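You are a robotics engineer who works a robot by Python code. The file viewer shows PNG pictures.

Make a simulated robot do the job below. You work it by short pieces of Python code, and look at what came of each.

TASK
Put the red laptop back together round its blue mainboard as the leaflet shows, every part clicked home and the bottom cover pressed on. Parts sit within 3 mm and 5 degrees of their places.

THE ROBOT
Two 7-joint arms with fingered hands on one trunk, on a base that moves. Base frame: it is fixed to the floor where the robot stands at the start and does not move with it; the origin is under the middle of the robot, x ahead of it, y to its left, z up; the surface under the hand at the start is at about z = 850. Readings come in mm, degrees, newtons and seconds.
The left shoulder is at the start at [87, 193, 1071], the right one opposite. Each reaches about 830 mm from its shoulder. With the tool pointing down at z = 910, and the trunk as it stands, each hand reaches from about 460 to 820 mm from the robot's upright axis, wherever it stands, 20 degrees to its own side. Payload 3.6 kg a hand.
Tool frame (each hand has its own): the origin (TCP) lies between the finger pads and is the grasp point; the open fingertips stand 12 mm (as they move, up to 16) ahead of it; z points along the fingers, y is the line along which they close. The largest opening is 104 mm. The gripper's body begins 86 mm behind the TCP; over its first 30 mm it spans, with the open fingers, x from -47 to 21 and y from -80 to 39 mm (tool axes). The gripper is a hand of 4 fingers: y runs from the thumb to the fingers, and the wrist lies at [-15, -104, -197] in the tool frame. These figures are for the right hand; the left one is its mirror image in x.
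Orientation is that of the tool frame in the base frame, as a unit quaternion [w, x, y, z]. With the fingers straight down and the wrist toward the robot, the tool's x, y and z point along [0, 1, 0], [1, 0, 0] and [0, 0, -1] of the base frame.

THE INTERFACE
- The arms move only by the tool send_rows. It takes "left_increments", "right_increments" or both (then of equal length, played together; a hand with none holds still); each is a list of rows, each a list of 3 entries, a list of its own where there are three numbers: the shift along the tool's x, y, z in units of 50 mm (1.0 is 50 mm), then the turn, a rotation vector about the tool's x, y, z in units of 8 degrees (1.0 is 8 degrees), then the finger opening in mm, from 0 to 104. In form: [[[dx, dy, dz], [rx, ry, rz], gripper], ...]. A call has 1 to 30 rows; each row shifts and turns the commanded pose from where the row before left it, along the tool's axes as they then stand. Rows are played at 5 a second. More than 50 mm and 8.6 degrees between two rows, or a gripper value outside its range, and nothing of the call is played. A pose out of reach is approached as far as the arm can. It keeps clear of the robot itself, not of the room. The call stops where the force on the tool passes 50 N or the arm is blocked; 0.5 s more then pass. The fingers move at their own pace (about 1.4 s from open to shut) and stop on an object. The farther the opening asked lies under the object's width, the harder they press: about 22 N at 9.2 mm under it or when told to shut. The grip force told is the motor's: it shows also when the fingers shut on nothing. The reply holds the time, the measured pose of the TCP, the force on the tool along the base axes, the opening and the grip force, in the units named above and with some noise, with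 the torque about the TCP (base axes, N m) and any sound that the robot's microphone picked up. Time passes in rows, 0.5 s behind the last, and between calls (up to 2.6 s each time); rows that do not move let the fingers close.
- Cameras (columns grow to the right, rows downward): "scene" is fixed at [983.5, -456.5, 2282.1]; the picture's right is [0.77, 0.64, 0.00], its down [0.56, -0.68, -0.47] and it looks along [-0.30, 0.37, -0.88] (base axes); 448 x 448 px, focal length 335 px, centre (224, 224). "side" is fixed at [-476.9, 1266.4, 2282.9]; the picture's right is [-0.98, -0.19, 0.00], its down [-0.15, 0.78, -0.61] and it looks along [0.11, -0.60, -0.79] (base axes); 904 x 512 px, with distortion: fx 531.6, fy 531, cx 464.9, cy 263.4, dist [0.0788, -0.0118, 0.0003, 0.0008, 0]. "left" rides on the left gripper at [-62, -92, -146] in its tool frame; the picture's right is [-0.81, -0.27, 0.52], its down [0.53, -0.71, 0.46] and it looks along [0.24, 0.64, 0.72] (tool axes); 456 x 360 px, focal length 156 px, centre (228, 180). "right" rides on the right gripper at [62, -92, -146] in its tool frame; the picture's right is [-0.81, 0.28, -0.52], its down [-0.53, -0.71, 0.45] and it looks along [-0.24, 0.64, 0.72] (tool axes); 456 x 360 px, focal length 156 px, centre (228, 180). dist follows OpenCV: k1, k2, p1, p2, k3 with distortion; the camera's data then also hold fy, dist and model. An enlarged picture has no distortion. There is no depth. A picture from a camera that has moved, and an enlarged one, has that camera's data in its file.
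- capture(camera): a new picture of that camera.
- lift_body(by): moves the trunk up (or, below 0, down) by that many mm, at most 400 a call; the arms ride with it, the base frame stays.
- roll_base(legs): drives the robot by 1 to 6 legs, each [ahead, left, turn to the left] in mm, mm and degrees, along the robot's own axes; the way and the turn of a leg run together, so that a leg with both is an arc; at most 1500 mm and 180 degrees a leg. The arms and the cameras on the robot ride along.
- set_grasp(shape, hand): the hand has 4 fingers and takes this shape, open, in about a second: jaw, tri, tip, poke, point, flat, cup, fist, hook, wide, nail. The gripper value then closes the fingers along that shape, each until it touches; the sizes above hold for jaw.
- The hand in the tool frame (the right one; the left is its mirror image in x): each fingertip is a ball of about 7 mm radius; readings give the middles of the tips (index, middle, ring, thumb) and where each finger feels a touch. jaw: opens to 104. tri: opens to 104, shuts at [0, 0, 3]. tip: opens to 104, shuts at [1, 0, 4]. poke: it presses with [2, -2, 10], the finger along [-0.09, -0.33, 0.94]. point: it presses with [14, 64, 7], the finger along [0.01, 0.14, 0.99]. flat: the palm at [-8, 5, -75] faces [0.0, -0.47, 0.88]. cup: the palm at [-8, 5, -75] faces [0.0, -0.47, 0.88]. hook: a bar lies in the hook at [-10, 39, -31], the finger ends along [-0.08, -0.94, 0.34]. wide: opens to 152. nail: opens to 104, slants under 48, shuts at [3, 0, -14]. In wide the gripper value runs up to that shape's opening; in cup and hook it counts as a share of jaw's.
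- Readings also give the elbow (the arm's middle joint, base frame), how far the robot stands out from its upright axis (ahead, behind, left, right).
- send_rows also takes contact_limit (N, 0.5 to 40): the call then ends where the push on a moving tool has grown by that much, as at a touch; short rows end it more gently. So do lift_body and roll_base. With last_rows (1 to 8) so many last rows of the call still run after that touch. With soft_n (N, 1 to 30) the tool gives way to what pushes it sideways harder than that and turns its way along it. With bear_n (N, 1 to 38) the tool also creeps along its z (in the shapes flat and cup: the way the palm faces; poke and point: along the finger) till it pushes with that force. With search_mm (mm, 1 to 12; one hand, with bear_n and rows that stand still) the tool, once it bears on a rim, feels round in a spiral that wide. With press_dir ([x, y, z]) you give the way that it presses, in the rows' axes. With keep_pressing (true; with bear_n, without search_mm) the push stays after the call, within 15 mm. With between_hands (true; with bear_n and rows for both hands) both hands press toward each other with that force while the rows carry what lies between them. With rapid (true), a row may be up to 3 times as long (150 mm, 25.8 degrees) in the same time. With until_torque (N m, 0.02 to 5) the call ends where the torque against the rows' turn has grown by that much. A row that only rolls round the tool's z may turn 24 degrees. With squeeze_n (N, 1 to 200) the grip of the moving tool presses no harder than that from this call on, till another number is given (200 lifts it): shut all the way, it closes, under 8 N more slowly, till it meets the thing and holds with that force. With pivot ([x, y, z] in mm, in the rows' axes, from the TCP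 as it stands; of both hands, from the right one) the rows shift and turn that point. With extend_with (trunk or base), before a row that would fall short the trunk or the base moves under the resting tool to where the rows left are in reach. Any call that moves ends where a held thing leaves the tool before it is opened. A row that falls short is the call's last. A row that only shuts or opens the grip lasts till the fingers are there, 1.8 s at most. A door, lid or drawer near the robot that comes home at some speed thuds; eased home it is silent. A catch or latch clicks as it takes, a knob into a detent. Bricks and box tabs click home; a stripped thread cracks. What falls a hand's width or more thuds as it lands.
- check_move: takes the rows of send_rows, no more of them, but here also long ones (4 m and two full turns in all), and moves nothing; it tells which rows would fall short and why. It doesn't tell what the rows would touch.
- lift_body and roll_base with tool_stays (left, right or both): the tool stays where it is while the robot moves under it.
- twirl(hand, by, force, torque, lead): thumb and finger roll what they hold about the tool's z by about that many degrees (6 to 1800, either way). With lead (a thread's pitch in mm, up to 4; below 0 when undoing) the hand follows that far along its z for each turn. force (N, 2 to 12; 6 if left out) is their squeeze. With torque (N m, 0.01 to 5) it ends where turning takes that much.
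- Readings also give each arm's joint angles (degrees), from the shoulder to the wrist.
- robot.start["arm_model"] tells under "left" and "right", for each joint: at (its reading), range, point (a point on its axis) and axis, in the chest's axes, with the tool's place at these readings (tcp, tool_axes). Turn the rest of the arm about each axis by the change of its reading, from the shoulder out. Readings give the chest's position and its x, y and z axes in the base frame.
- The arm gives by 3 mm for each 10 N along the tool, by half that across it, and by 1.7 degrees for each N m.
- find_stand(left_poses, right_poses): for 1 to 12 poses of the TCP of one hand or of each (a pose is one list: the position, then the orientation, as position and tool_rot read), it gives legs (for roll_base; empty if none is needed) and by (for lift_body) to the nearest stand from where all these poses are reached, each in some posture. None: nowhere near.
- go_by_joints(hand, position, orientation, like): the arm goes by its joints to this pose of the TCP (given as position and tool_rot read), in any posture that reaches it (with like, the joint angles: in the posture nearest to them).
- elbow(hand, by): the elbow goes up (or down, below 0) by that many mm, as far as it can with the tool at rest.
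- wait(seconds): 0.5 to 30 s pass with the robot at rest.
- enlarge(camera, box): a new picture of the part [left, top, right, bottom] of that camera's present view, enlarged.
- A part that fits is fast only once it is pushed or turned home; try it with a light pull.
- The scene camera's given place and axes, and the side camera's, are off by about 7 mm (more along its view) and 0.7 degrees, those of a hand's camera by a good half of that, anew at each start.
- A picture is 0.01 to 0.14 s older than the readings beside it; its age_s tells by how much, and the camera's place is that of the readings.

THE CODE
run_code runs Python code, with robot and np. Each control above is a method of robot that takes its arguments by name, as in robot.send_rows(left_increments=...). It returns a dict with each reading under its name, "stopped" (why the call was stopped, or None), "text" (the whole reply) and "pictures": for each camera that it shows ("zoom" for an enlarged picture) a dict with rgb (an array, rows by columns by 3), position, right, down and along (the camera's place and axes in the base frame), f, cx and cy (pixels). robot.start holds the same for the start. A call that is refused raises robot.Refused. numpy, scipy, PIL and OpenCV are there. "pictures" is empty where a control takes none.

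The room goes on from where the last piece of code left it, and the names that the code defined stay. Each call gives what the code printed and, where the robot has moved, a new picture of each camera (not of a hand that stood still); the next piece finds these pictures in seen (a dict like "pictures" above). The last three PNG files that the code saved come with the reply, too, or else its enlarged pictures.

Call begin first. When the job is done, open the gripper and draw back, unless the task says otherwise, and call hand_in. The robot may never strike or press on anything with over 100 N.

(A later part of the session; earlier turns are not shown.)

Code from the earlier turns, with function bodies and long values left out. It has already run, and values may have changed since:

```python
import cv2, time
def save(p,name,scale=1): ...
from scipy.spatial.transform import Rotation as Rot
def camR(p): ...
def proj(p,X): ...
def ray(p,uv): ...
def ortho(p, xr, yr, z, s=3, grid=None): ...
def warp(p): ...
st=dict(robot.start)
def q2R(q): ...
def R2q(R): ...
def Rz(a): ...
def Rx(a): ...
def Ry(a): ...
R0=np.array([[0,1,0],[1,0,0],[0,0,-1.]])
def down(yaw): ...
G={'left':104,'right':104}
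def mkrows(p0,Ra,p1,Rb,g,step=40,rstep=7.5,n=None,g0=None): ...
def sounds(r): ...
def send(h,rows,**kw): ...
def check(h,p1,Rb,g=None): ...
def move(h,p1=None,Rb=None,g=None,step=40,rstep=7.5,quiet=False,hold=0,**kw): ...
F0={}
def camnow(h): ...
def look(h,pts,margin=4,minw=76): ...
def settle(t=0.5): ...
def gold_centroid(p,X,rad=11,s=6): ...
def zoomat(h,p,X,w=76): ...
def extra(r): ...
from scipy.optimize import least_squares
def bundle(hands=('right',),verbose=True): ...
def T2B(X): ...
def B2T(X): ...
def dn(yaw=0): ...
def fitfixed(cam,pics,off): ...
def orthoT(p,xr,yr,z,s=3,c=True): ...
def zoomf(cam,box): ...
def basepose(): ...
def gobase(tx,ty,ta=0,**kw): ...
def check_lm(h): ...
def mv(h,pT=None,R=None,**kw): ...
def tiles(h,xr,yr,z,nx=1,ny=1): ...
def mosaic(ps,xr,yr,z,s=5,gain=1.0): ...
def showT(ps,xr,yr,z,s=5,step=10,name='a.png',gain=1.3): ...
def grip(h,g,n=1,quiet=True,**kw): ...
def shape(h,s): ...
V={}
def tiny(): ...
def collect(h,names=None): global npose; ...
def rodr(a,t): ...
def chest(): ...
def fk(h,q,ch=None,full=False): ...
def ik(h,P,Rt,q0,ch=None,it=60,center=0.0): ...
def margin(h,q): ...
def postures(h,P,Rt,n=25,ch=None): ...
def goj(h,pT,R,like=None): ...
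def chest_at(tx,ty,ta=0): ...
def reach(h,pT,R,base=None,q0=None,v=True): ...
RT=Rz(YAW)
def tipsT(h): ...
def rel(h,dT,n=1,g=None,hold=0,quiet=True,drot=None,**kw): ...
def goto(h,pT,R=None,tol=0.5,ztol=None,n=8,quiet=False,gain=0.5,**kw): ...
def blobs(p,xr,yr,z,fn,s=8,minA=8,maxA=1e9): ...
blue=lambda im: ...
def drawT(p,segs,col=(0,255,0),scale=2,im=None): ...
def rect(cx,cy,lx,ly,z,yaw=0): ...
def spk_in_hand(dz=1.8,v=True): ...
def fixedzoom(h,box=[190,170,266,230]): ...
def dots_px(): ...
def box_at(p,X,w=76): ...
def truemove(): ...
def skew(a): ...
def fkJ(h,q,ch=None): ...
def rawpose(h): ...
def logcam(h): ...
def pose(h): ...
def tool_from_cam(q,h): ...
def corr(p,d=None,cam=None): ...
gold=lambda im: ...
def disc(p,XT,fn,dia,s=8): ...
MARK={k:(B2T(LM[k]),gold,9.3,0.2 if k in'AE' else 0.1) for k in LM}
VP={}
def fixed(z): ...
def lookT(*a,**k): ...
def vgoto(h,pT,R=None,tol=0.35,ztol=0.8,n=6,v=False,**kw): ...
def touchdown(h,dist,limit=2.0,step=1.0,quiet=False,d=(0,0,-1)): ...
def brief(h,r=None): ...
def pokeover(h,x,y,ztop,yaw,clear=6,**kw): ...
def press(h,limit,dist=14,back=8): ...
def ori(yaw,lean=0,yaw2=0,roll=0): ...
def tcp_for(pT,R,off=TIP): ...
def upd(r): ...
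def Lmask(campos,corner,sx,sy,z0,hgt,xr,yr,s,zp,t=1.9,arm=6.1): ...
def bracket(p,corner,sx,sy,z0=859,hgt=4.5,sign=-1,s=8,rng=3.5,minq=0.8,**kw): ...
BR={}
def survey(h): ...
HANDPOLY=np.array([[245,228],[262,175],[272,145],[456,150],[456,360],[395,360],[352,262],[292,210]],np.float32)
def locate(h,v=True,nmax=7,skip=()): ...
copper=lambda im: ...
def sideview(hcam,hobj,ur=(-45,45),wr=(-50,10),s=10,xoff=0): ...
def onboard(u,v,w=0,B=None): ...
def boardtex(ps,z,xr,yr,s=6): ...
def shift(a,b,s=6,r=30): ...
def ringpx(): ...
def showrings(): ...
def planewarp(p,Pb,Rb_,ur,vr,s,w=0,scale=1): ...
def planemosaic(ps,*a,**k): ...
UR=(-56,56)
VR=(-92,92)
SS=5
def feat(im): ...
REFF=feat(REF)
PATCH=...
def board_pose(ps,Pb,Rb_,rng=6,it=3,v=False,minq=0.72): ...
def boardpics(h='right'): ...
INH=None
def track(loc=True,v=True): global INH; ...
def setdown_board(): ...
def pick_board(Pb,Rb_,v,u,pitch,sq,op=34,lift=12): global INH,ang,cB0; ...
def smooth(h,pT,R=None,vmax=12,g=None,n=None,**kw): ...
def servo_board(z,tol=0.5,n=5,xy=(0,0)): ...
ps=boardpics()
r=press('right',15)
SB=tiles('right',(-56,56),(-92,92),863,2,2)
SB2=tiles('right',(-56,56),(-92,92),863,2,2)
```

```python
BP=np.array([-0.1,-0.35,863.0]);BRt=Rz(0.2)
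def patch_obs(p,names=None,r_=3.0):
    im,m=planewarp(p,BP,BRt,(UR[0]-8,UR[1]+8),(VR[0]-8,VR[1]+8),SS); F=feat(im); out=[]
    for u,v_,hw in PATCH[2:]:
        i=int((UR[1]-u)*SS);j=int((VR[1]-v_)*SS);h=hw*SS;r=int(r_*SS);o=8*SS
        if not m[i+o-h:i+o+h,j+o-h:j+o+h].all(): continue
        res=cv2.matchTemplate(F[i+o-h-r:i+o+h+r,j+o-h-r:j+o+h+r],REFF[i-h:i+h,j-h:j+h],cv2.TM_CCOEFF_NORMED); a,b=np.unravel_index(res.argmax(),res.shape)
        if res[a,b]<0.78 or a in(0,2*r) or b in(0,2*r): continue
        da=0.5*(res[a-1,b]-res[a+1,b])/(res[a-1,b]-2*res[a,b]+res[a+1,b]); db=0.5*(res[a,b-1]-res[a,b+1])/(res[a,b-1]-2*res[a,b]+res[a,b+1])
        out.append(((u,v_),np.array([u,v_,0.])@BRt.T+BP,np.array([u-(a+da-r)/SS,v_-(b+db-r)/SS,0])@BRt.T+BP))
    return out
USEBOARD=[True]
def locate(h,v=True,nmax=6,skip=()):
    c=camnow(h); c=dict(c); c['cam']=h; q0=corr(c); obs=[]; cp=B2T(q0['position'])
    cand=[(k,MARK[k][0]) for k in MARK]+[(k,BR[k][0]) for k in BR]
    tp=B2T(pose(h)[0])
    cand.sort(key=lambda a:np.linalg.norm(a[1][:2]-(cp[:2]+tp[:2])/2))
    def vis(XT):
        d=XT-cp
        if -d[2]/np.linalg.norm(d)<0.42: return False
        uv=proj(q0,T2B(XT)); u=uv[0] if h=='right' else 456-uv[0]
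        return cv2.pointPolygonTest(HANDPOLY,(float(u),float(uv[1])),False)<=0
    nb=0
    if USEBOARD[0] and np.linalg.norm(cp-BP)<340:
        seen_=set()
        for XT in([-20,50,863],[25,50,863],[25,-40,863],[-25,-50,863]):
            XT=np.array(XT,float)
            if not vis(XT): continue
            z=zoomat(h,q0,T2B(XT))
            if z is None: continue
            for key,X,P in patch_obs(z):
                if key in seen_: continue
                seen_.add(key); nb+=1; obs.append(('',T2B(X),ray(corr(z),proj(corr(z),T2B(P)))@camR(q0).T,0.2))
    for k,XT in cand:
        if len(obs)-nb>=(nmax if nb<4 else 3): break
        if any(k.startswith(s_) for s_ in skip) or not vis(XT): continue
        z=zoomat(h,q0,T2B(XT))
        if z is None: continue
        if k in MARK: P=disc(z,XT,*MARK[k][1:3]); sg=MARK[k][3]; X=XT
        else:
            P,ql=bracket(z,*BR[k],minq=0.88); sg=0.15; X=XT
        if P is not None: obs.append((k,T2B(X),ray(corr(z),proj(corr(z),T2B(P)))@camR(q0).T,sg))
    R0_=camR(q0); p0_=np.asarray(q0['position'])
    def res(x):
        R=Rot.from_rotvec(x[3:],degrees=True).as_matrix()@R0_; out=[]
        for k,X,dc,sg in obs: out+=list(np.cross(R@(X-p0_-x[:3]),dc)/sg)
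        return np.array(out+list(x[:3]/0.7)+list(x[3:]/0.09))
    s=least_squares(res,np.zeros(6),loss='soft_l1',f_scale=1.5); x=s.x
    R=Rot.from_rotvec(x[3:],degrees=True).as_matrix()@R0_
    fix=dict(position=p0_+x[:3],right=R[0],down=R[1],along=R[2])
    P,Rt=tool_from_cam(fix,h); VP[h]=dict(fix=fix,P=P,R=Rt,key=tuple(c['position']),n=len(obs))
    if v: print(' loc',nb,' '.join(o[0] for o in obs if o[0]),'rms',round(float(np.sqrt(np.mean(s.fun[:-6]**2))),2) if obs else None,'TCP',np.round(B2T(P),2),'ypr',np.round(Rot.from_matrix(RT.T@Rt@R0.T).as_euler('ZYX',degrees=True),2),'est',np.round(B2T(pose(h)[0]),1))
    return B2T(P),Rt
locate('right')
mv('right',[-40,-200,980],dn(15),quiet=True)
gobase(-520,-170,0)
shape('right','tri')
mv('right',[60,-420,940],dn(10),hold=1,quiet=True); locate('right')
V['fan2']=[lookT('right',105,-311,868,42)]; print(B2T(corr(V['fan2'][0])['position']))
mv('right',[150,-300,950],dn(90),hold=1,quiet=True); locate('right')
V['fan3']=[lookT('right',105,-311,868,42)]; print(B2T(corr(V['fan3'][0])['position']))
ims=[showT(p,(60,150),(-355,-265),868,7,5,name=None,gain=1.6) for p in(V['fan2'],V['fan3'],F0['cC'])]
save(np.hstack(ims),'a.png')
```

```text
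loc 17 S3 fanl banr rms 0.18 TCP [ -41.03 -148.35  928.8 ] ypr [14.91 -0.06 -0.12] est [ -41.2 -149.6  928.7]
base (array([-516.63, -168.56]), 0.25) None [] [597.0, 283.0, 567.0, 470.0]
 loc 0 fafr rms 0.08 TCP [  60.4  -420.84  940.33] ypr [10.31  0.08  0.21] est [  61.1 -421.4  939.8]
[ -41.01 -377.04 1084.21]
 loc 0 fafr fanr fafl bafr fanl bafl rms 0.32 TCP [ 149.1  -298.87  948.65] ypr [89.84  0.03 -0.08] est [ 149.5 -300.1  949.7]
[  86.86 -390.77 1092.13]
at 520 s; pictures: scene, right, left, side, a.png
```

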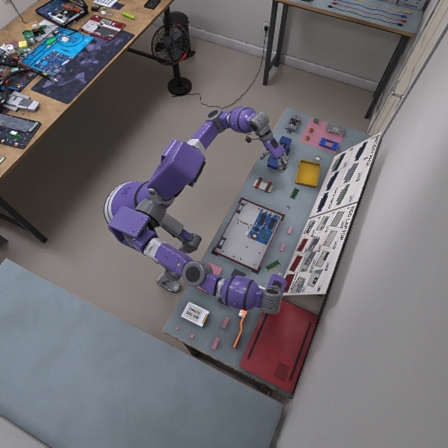

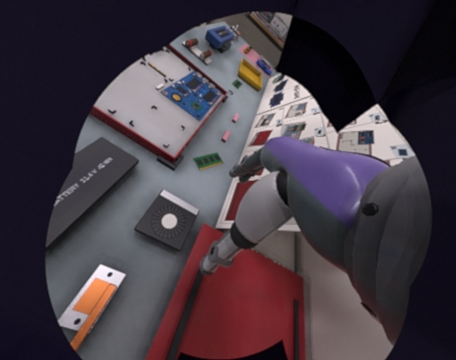

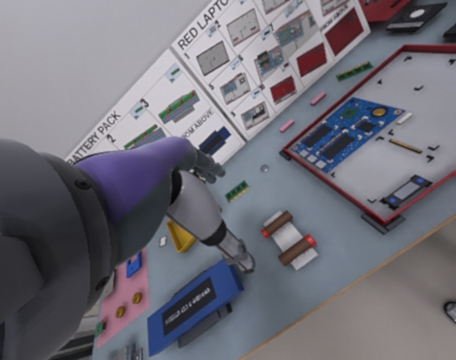

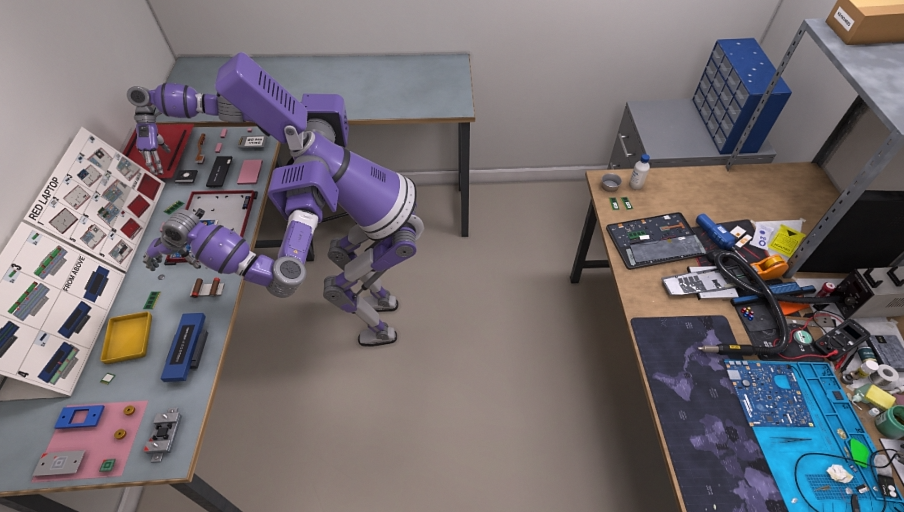

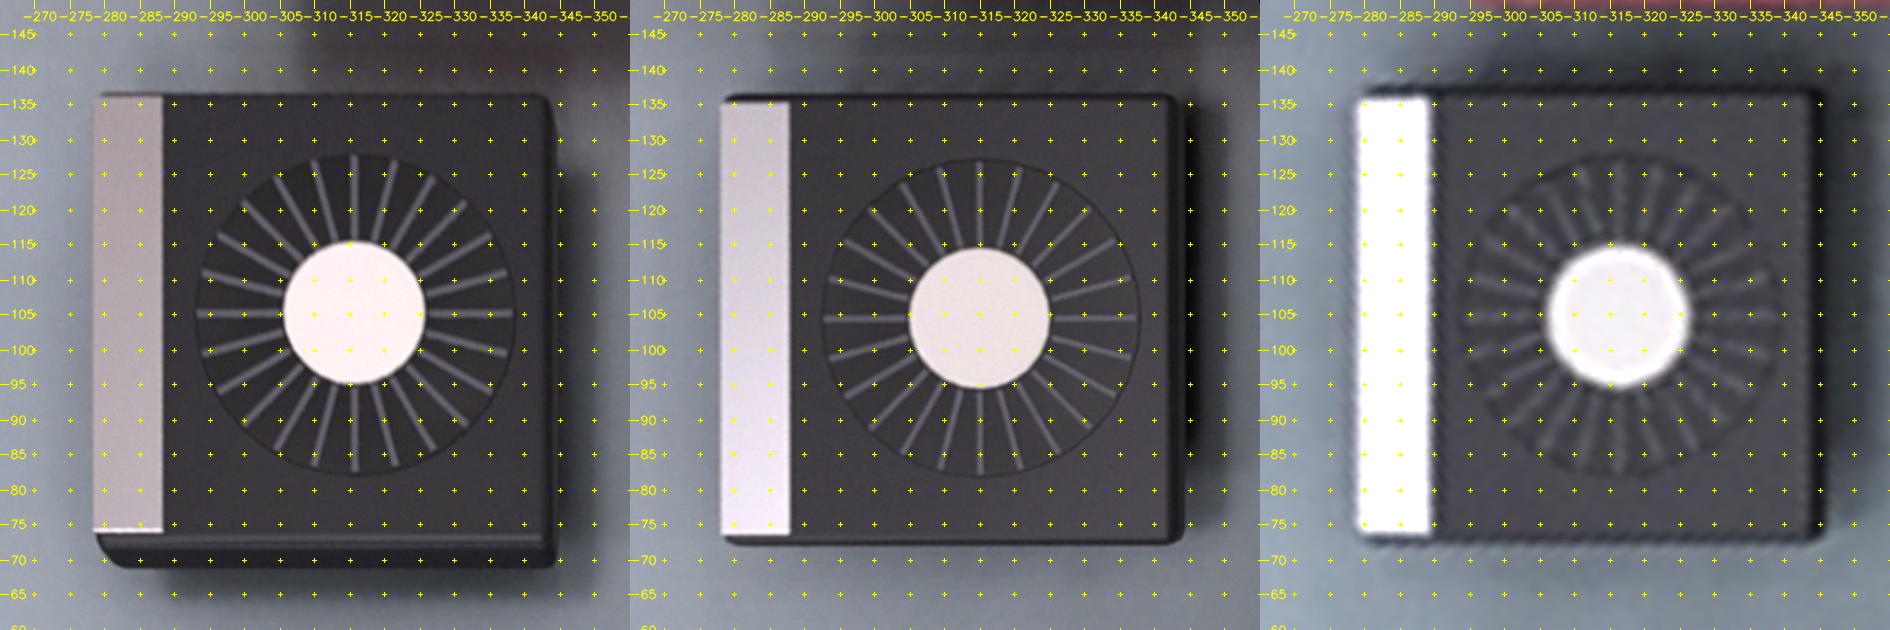

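```python
print(st['right_joint angles'],st['right_ft_force'])
mv('right',[60,-300,950],dn(90),quiet=True)
for b in [(-470,-130),(-440,-130)]:
    reach('right',[105,-310,870],dn(90),b); reach('right',[1,-167,870],dn(0),b)
gobase(-460,-140,0)
grip('right',84,1)
white=lambda im:(im.min(2)>0.62*np.percentile(im.min(2),90))&(im.min(2)>70)
mv('right',[104.6,-309.8,895],dn(90),quiet=True,step=25); print(st['right_joint angles'])
P,_=locate('right'); z=lookT('right',105,-311,868,42); hub=disc(z,[104.6,-315.3,868.5],white,20.3); print(hub)
save(z,'a.png',1.5)
```

```text
[126.2, 13.9, -60.8, 23.0, 99.8, -96.2, -76.8] [-0.1, -0.5, 0.2]
r [105, -310, 870] [109.  44. -66.  75. 108. -83. -62.] err 0.0 marg 32 elbow [-146. -521. 1022.]
r [1, -167, 870] [129.  33. -96. 128.  54. -89.  97.] err 0.0 marg 16 elbow [-107. -470. 1094.]
r [105, -310, 870] [107.  49. -64.  85. 108. -81. -57.] err 0.0 marg 34 elbow [-135. -542. 1018.]
r [1, -167, 870] [131.  33. -99. 134.  55. -91. 103.] err 0.0 marg 10 elbow [ -77. -468. 1105.]
base (array([-460.09, -142.97]), 0.14999999999999858) None [] [641.0, 283.0, 567.0, 436.0]
[106.1, 42.7, -55.9, 78.9, 103.8, -87.7, -55.9]
 loc 0 fanr bafr banr S4 S3 rms 0.88 TCP [ 104.49 -308.27  895.59] ypr [89.91 -0.23 -0.11] est [ 105.6 -310.4  896. ]
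[ 104.73 -315.35  868.5 ]
at 524 s; pictures: scene, right, left, side, a.png
```

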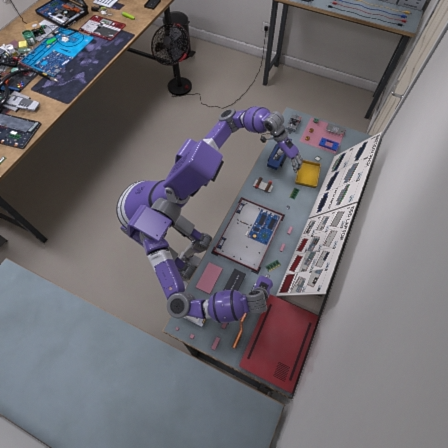

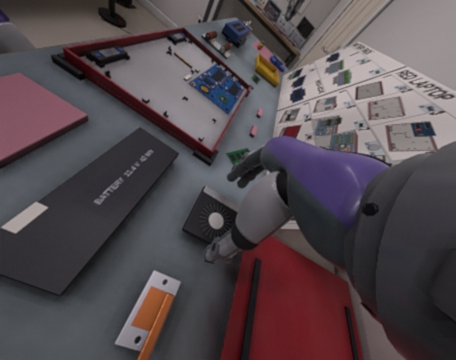

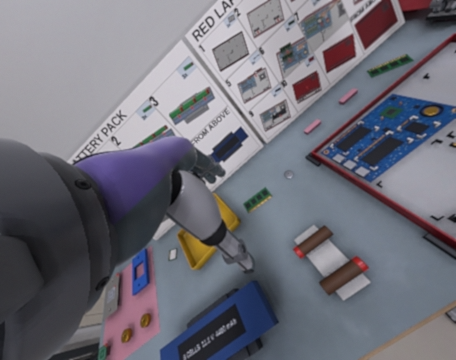

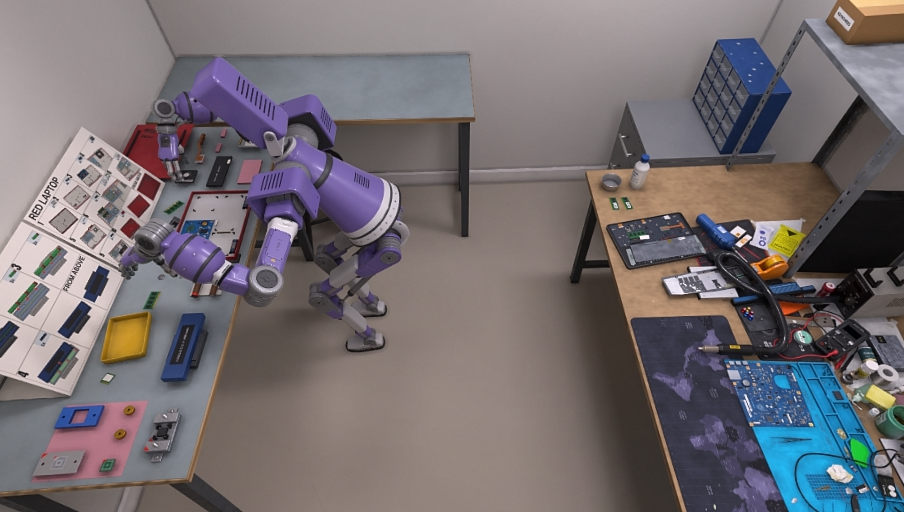

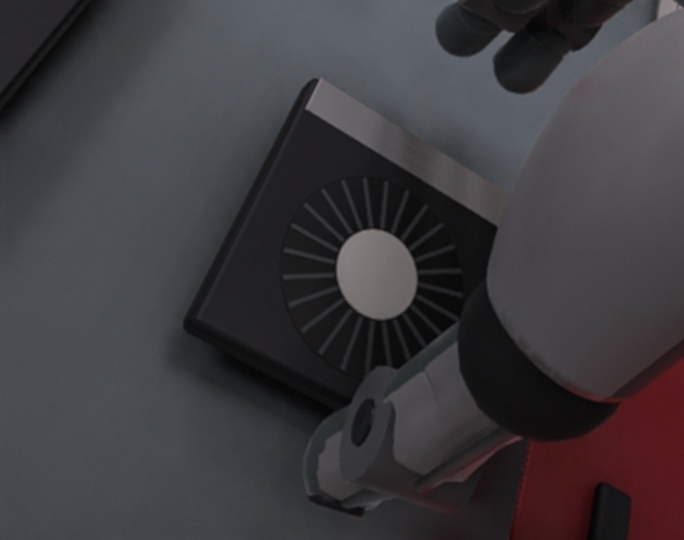

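```python
MARK['HUB']=(np.array([104.7,-315.3,868.5]),white,20.3,0.15)
vgoto('right',[104.6,-309.6,880],dn(90),tol=0.7,n=2)
rel('right',(0,0,-10.5),n=4,contact_limit=3,quiet=False); P,_=locate('right')
del MARK['HUB']
r=grip('right',45,2,quiet=False,squeeze_n=10); print(st.get('right_touch'))
P,Rt=locate('right'); z=lookT('right',105,-311,868,42); hub=disc(z,[104.6,-315.3,868.5],white,20.3); print(hub); dzF=P[2]-868.5
rel('right',(0,0,30),n=5,quiet=False)
smooth('right',[1,-166,895],dn(0),vmax=20)
P,Rt=locate('right'); z=lookT('right',P[0],P[1],P[2],42)
hub=disc(z,[P[0]-5,P[1],P[2]-dzF],white,20.3); print(dzF,hub)
showT(z,(-45,45),(-210,-120),P[2]-dzF-0.2,9,5,gain=1.7);
```

```text
vgoto it 2 marks 6 TCP [ 104.65 -309.38  880.29] err [-0.05 -0.22 -0.29] rot [-0.23  0.17  0.09] F [-0.5, -0.4, 0.4]
R T [ 105.6 -311.8  869.9] ypr [89.8 -0.1 -0. ] F [ 0.  -0.4 -0.2] op 86.1 gf 0.1  ['right turn: [220.0, -110.0]']
 loc 0 HUB S4 rms 0.31 TCP [ 105.07 -309.34  869.57] ypr [89.95 -0.09 -0.1 ] est [ 105.6 -311.8  869.9]
R T [ 105.4 -311.6  870. ] ypr [89.8 -0.1  0. ] F [-0.3 -0.3 -0.7] op 61.4 gf 9.9  ['right turn: [220.0, -110.0]']
[[8.2, 32.0, 3.6], [-7.7, 31.9, 4.3], None, [0.1, -33.8, 2.8]]
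 loc 0 S4 rms 0.26 TCP [ 105.18 -310.7   869.5 ] ypr [89.79 -0.14  0.01] est [ 105.4 -311.6  870. ]
[ 104.69 -317.58  868.5 ]
R T [ 103.7 -310.9  899.3] ypr [89.7 -0.1 -0. ] F [-0.5  0.4  0.6] op 61.4 gf 10.1  ['right turn: [230.0, -110.0]']
R T [   0.9 -166.1  895.9] ypr [ 0.7 -0.  -0.1] F [ 0.1  0.5 -0.2] op 60.9 gf 10.4  ['right turn: [120.0, -250.0]']
 loc 12 bafr bafl drfr rms 0.16 TCP [   1.17 -165.92  895.59] ypr [ 0.78  0.05 -0.14] est [   0.9 -166.1  895.9]
1.0003158543509016 [  -5.86 -165.73  894.59]
at 536 s; pictures: scene, right, side, a.png
```

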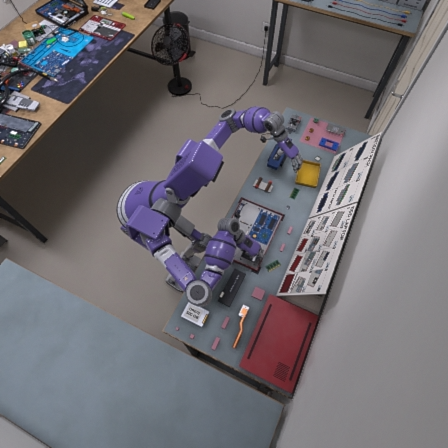

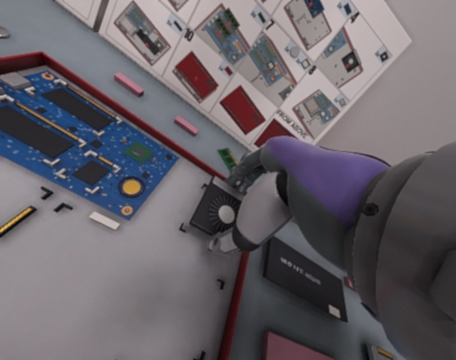

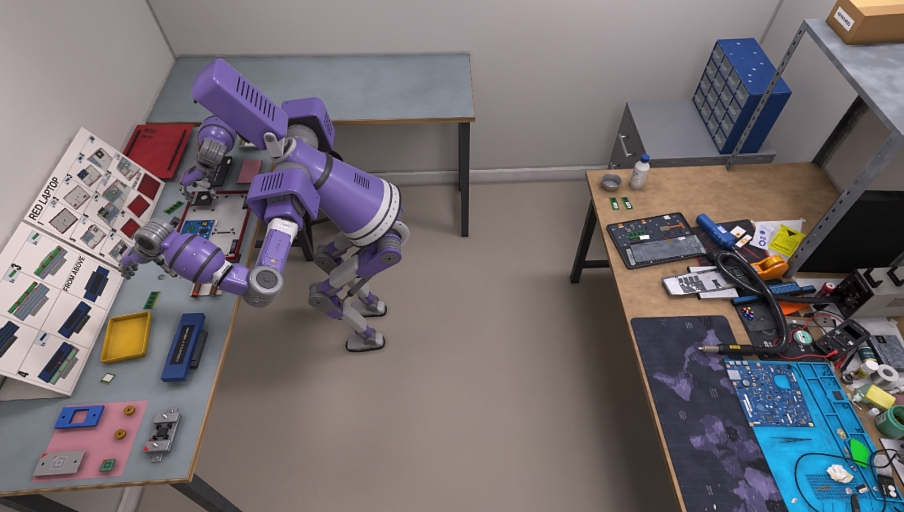

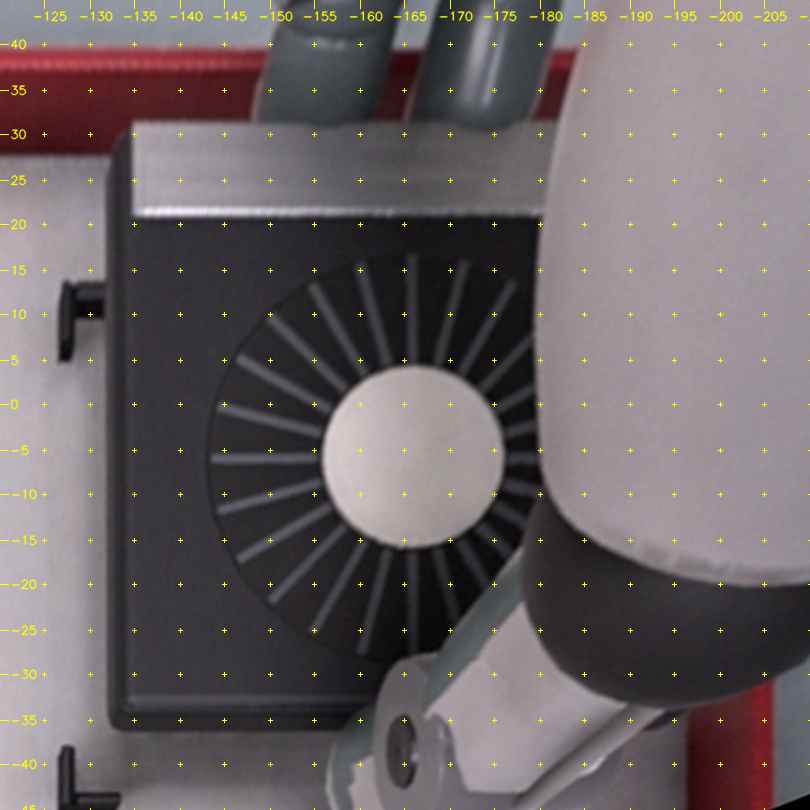

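```python
mv('right',[3.1,-167.0,880],dn(0.6),quiet=True,step=8)
vgoto('right',[3.1,-167.0,875],dn(0.6),tol=0.35,n=5)
r=touchdown('right',8,2.5); P,_=locate('right',skip=('fa',)); print(st.get('right_touch'))
z=lookT('right',P[0],P[1],P[2],42); print(disc(z,[P[0]-7,P[1],P[2]-dzF],white,20.3))
showT(z,(-45,45),(-210,-120),P[2]-dzF-0.2,9,5,gain=1.7);
```

```text
vgoto it 4 marks 12 TCP [   2.94 -166.93  875.39] err [ 0.16 -0.07 -0.39] rot [ 0.15 -0.05 -0.2 ] F [-0.4, -0.1, 0.3]
R T [   1.7 -167.3  871. ] ypr [ 0.7 -0.  -0. ] F [0.3 0.3 0.8] op 60.9 gf 10.1 STOP stopped in row 7 (right hand): the force on the tool changed by as much as was asked; the commanded  ['right turn: [120.0, -250.0]']
 loc 9 bafr bafl rms 0.19 TCP [   2.65 -167.14  871.15] ypr [ 0.78  0.03 -0.09] est [   1.7 -167.3  871. ]
[[8.7, 31.8, 3.6], [-8.3, 31.8, 3.9], None, [0.6, -35.2, 3.1]]
[  -4.44 -166.85  870.15]
at 541 s; pictures: scene, right, side, a.png
```

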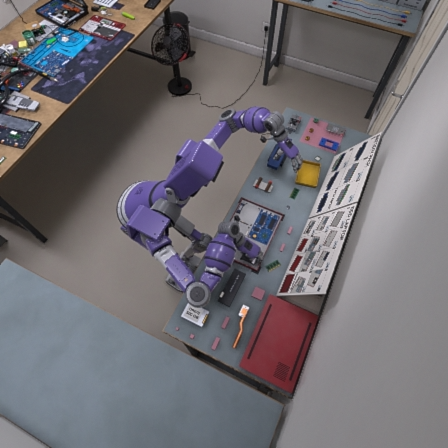

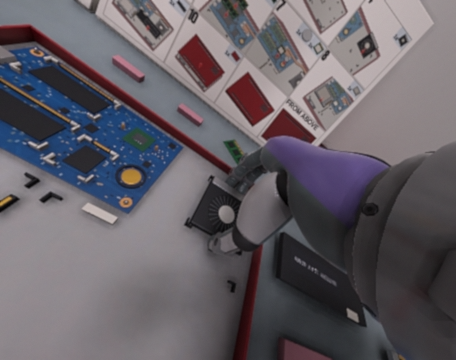

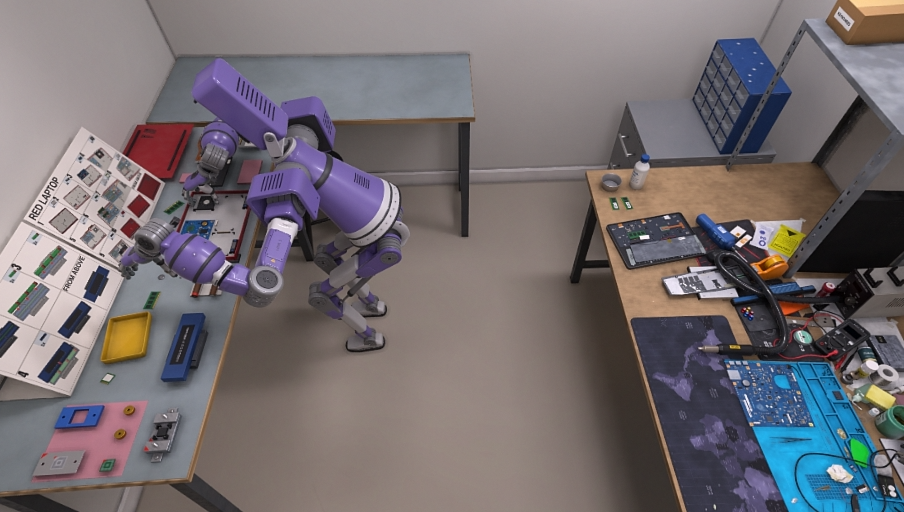

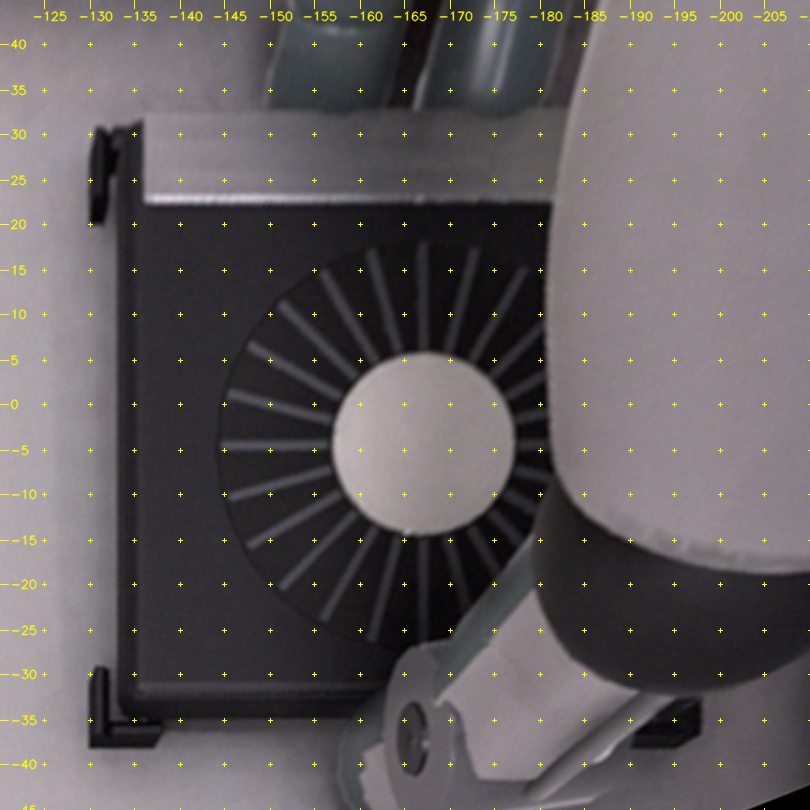

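```python
grip('right',72,2,quiet=False); rel('right',(0,0,20),n=3); rel('right',(0,-25,15),n=2,hold=1)
for k in ['fafl','fafr','fanl','fanr']: BR.pop(k,None)
P,_=locate('right'); z=lookT('right',1,-167,867,42); hub=disc(z,[-3.7,-166.8,867.3],white,20.3); print(hub)
showT(z,(-45,45),(-210,-120),867,9,5,gain=1.7)
if hub is not None and np.linalg.norm(hub[:2]-[-3.7,-166.8])<1.3:
    shape('right','poke'); G['right']=0
    pokeover('right',1,-166.8,867,0); press('right',14,16)
```

```text
R T [   2.  -167.4  871.6] ypr [ 0.8 -0.1 -0. ] F [-2.2 -1.2  0.8] op 71.6 gf 0.1  ['right turn: [120.0, -250.0]']
 loc 10 bafr bafl rms 0.2 TCP [   3.05 -193.3   907.11] ypr [ 0.82 -0.01 -0.07] est [   2.7 -193.4  906.9]
[  -4.14 -166.88  867.3 ]
R T [   1.3 -168.9  878.6] ypr [-0.5 -0.4  0.2] F [0.6 0.3 3.6] op 0.0 gf 0.1 STOP stopped in row 17 (right hand): the force on the tool changed by as much as was asked; the commanded ['right turn: [120.0, -250.0]', 'heard: snap']
at 552 s; pictures: scene, right, side, a.png
```

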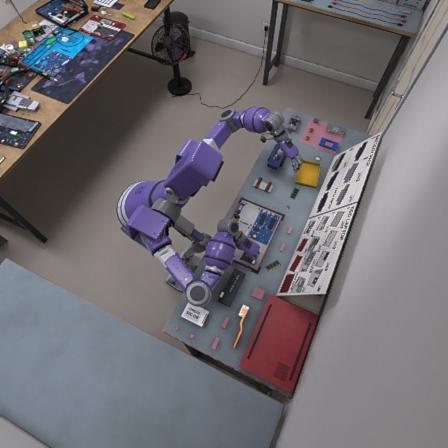

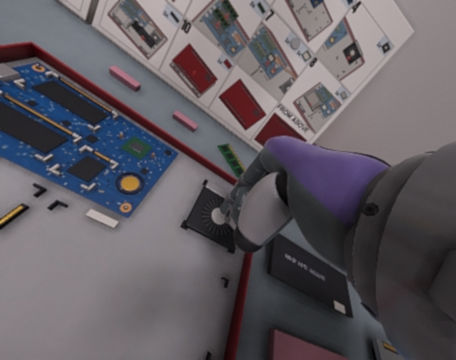

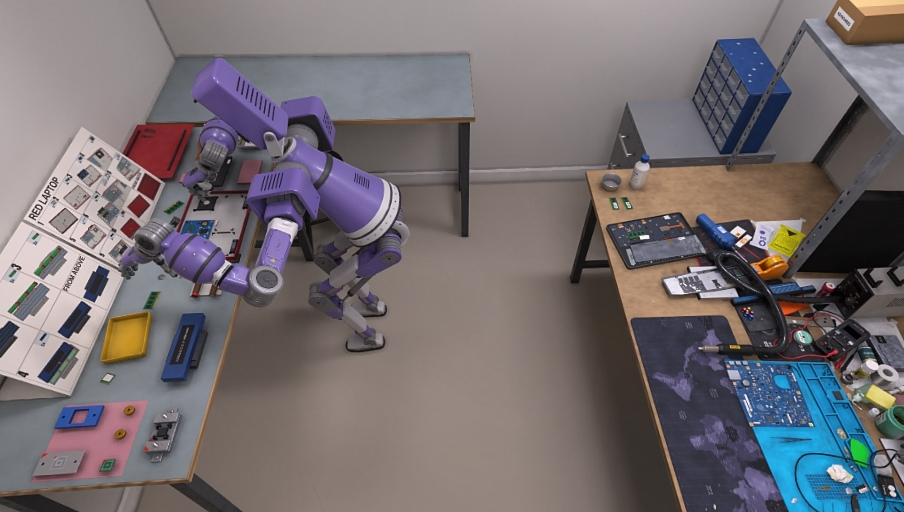

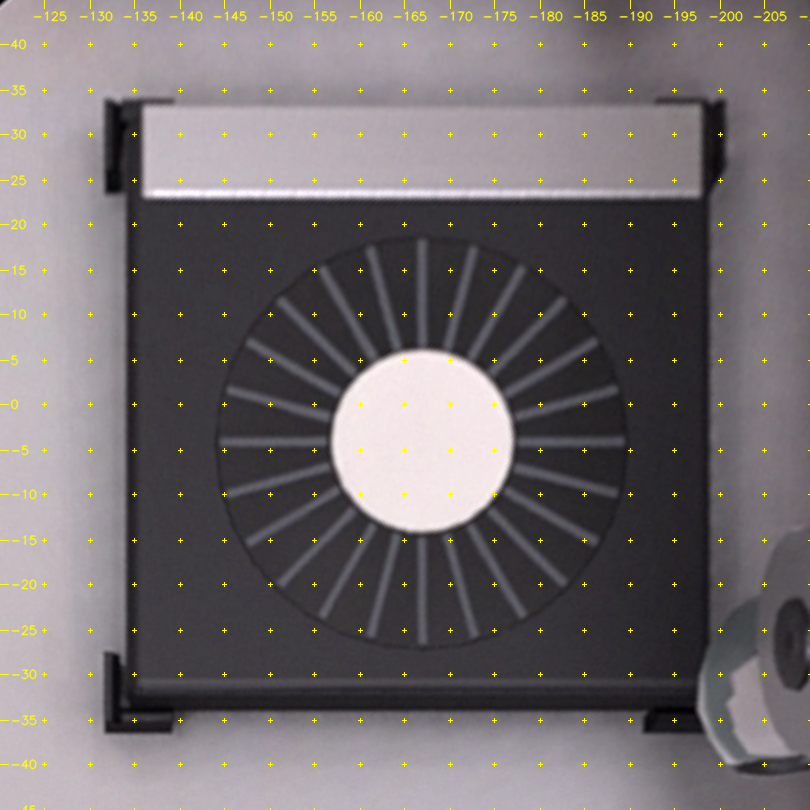

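```python
rel('right',(0,-20,40),n=2); P,_=locate('right'); z=lookT('right',1,-167,867,42); hub=disc(z,[-3.7,-166.8,867.3],white,20.3); print(hub)
MARK['HUB']=(hub,white,20.3,0.15)
shape('right','tip')
gobase(-470,-260,0)
mv('right',[140,-540,950],dn(10),hold=1,quiet=True); locate('right'); print(st['right_joint angles'])
V['pipe2']=tiles('right',(55,120),(-570,-380),866,1,3); print(B2T(corr(V['pipe2'][0])['position']))
mv('right',[10,-540,915],dn(0),hold=1,quiet=True); locate('right')
V['pipe3']=tiles('right',(55,120),(-570,-380),866,1,3); print(B2T(corr(V['pipe3'][0])['position']))
ims=[showT(p,(50,125),(-575,-375),866,8,5,name=None,gain=1.4) for p in(V['pipe2'],V['pipe3'])]
save(np.vstack(ims),'a.png')
```

```text
loc 12 bafr banr bafl rms 0.22 TCP [   1.24 -189.14  927.33] ypr [-0.32 -0.24  0.08] est [   1.  -189.1  926.9]
[  -3.74 -166.88  867.3 ]
base (array([-472.79, -253.97]), -0.15000000000000036) None [] [527.0, 284.0, 567.0, 414.0]
 loc 0  rms None TCP [ 139.48 -540.06  947.5 ] ypr [9.99 0.1  0.13] est [ 141.  -539.9  949.9]
[115.5, 59.2, -65.5, 94.9, 72.2, -73.6, 24.1]
[  38.32 -495.49 1091.32]
 loc 0  rms None TCP [   8.64 -541.16  912.59] ypr [-0.26 -0.11 -0.09] est [  10.2 -540.   912.5]
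[ -83.5  -478.74 1055.83]
at 559 s; pictures: scene, right, left, side, a.png
```

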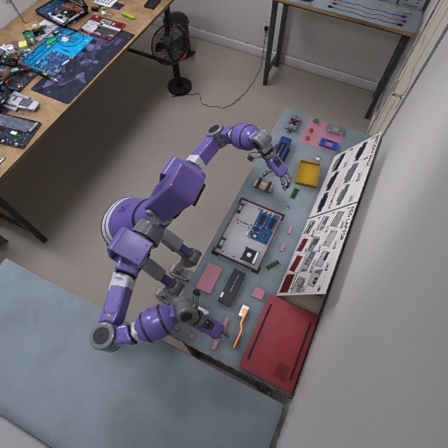

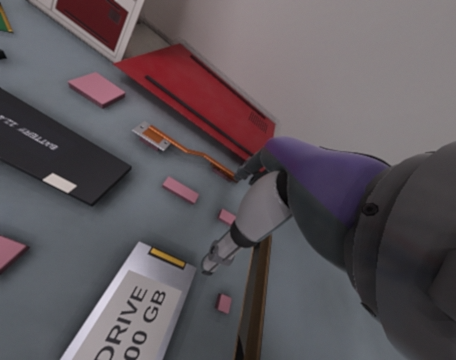

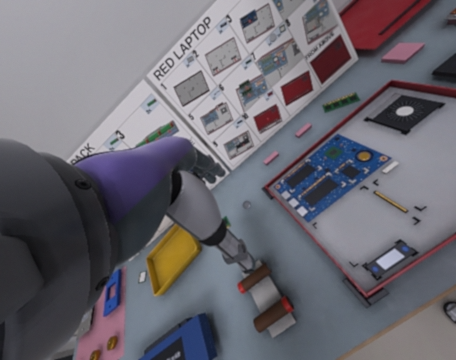

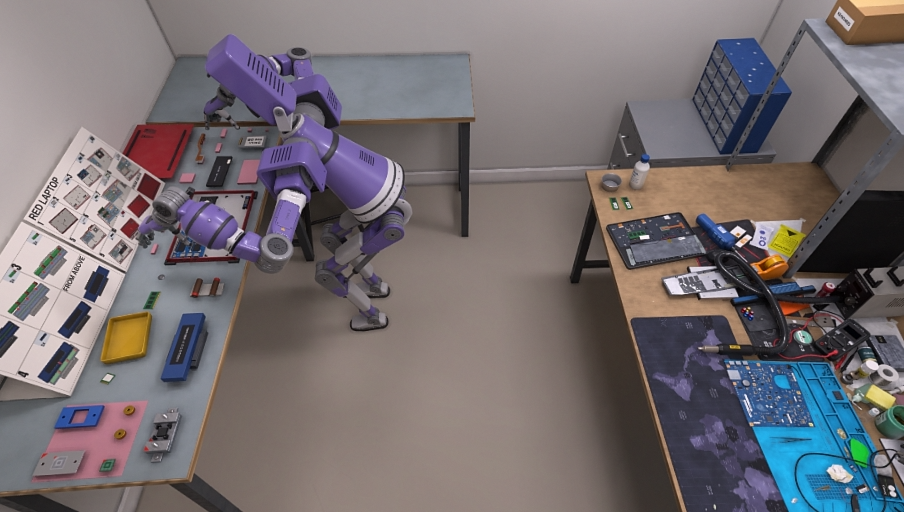

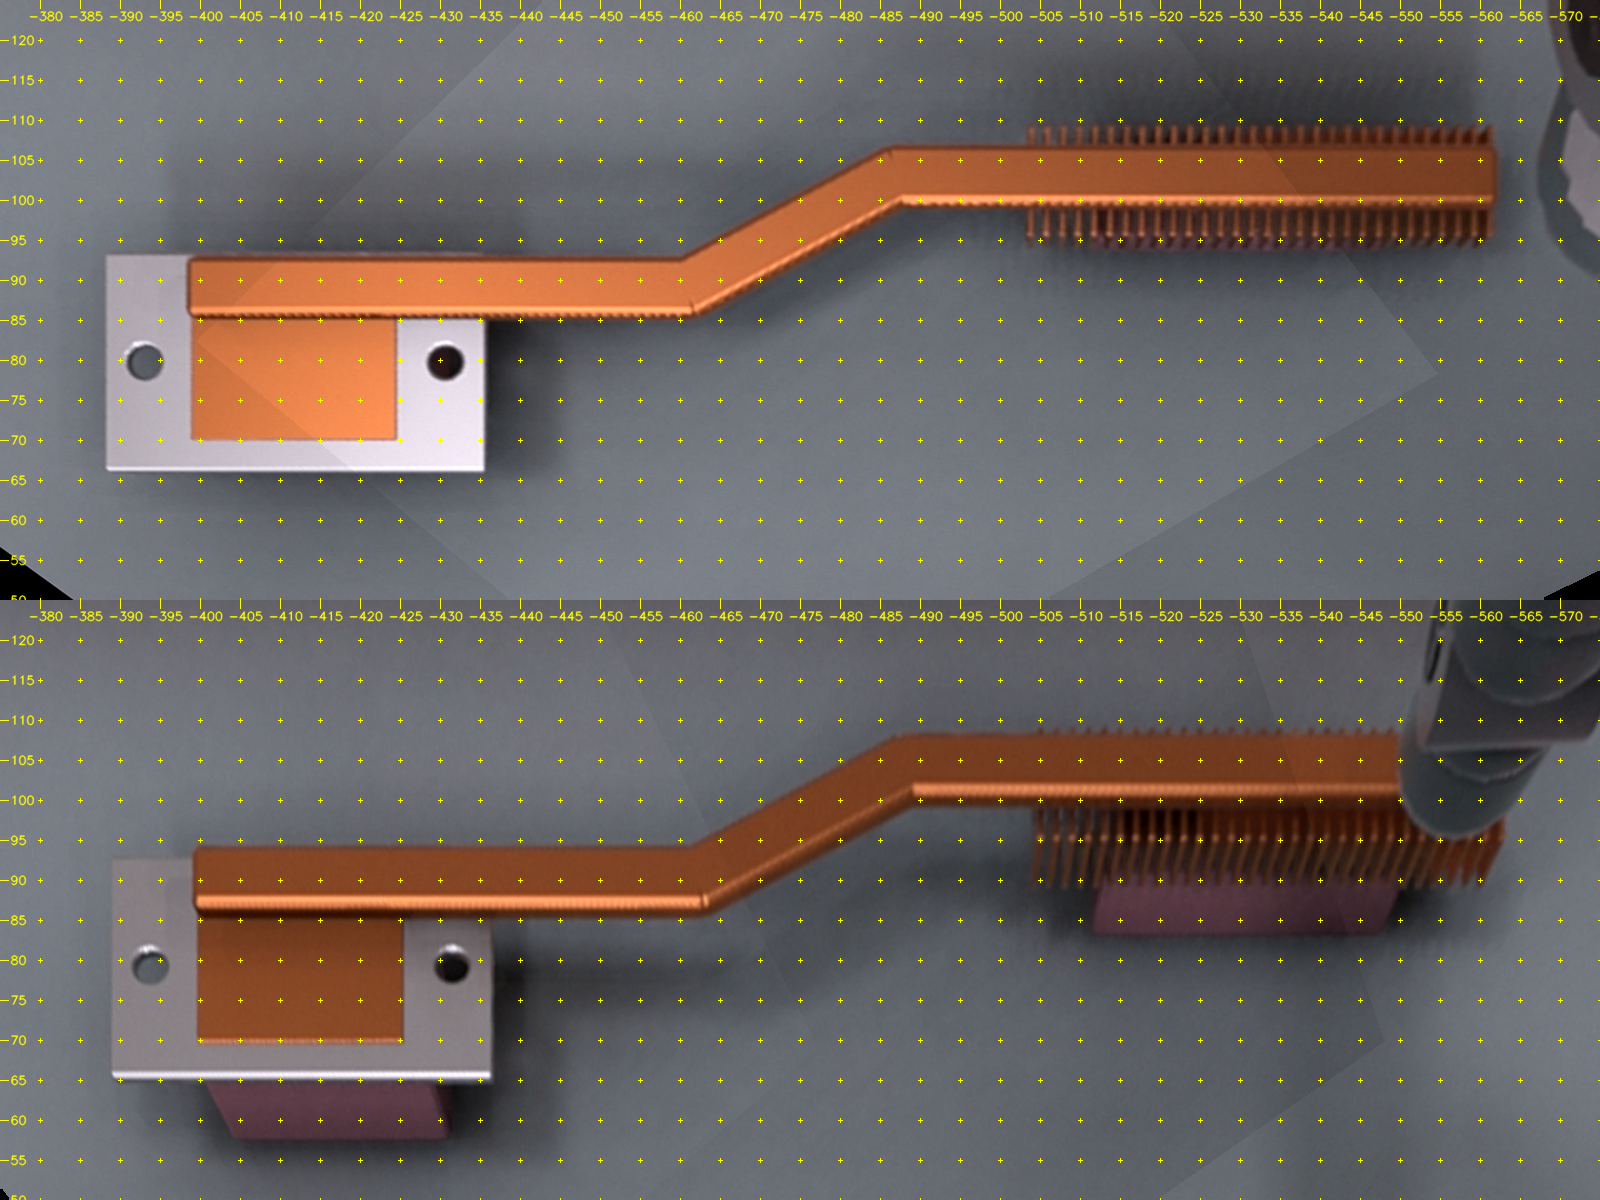

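```python
grip('right',26,1)
Rh=dn(28); tg=tcp_for([92.8,-467.6,867.4],Rh); print(tg)
mv('right',[tg[0],tg[1],905],Rh,quiet=True)
goto('right',[tg[0],tg[1],884],Rh,tol=0.8,n=2,step=10)
P,_=locate('right'); z=lookT('right',88,-440,866,25,60)
a=showT(z,(55,120),(-500,-380),865.7,8,5,name=None,gain=1.4)
rel('right',(0,0,tg[2]-(P[2]+pose('right')[0][2])/2),n=5,contact_limit=3,quiet=False)
P,_=locate('right'); z=lookT('right',88,-440,866,25,60); print(tipsT('right')[[0,3]])
b=showT(z,(55,120),(-500,-380),867.4,8,5,name=None,gain=1.4)
save(np.hstack([a,b]),'a.png')
```

```text
[  93.51 -467.22  870.8 ]
it 0 R T [  93.  -466.8  883.9] ypr [28.2 -0.   0.3] F [-0.2  0.9 -0.9] op 26.5 gf 0.1  ['right turn: [180.0, -170.0]']
 loc 0  rms None TCP [  94.21 -466.72  884.75] ypr [28.14 -0.24  0.31] est [  93.  -466.8  883.9]
R T [  93.3 -467.5  871.5] ypr [28.2 -0.1  0.3] F [-0.4 -0.2  0.7] op 26.5 gf 0.0  ['right turn: [180.0, -170.0]']
 loc 0  rms None TCP [  92.5  -467.82  871.44] ypr [28.22 -0.13  0.25] est [  93.3 -467.5  871.5]
[[ 111.06 -458.21  866.92]
 [  74.77 -476.86  868.48]]
at 565 s; pictures: scene, right, side, a.png
```

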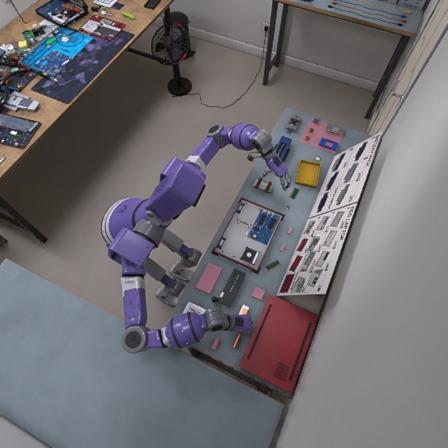

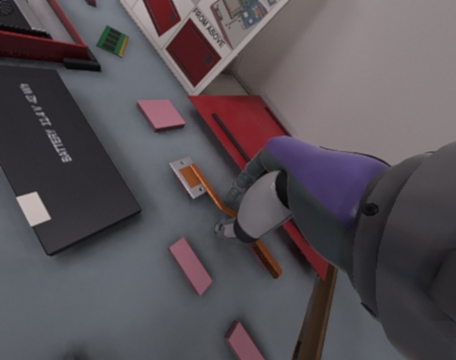

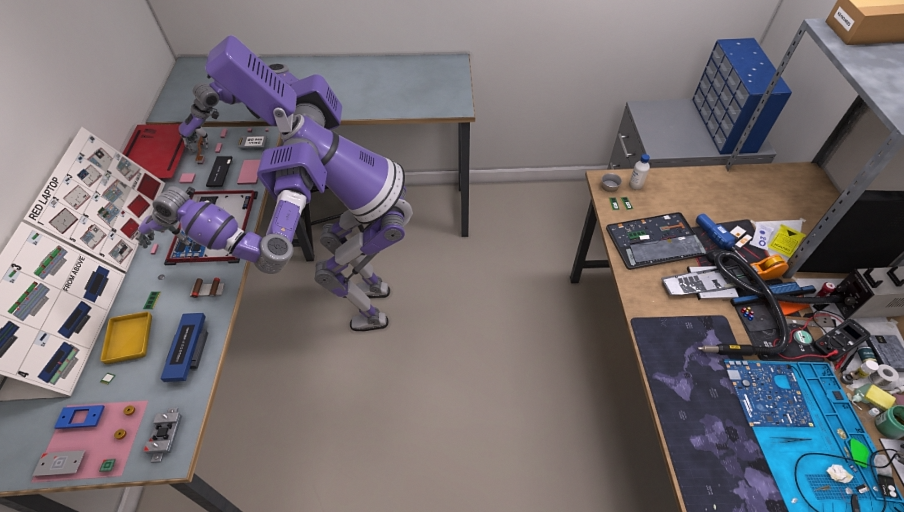

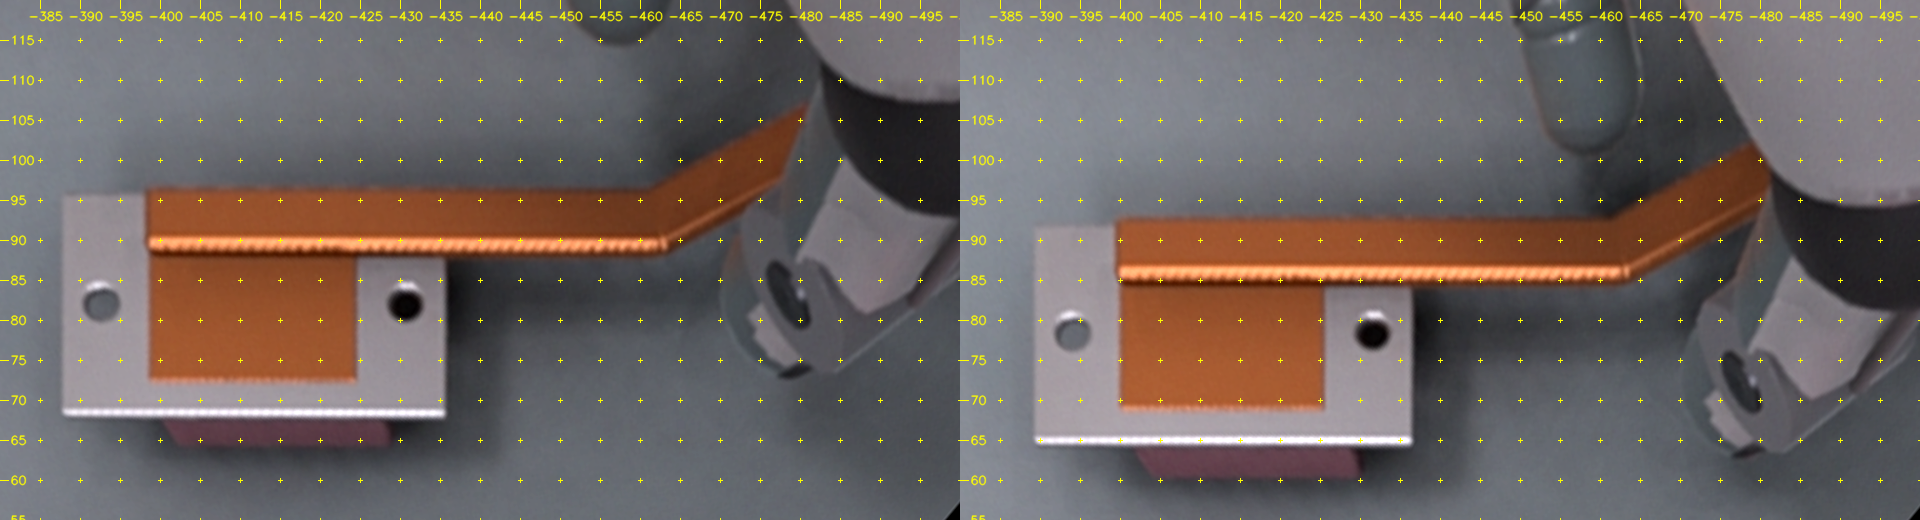

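```python
zp0=fixedzoom('right',[160,140,290,285])
r=grip('right',0,2,quiet=False,squeeze_n=7); print(st.get('right_touch'),st['right_fingertips'])
zp1=fixedzoom('right',[160,140,290,285])
rel('right',(0,0,8),n=4,hold=1,quiet=False); settle(1.5); print(st.get('right_touch'),st['right_mean force'])
zp2=fixedzoom('right',[160,140,290,285])
save(np.hstack([zp0['rgb'],zp1['rgb'],zp2['rgb']]),'a.png',1.35)
```

```text
R T [  93.3 -467.6  870.9] ypr [28.2 -0.   0.3] F [-0.4  0.2 -0.1] op 1.9 gf 6.8  ['right turn: [180.0, -170.0]']
[[1.4, 4.6, 3.2], None, None, [0.1, -4.4, 3.2]] [[2.3, 7.5, 5.1], [-8.6, -2.6, -50.6], [-24.7, -7.2, -58.7], [-0.4, -9.9, 3.4]]
R T [  92.7 -465.9  879.2] ypr [28.2 -0.   0.3] F [ 0.5  0.1 -0.3] op 1.7 gf 7.5  ['right turn: [180.0, -170.0]']
[[1.0, 2.8, 3.5], None, None, [1.4, -5.3, 3.3]] [0.02, 0.0, -0.35]
at 569 s; pictures: scene, right, side, a.png
```

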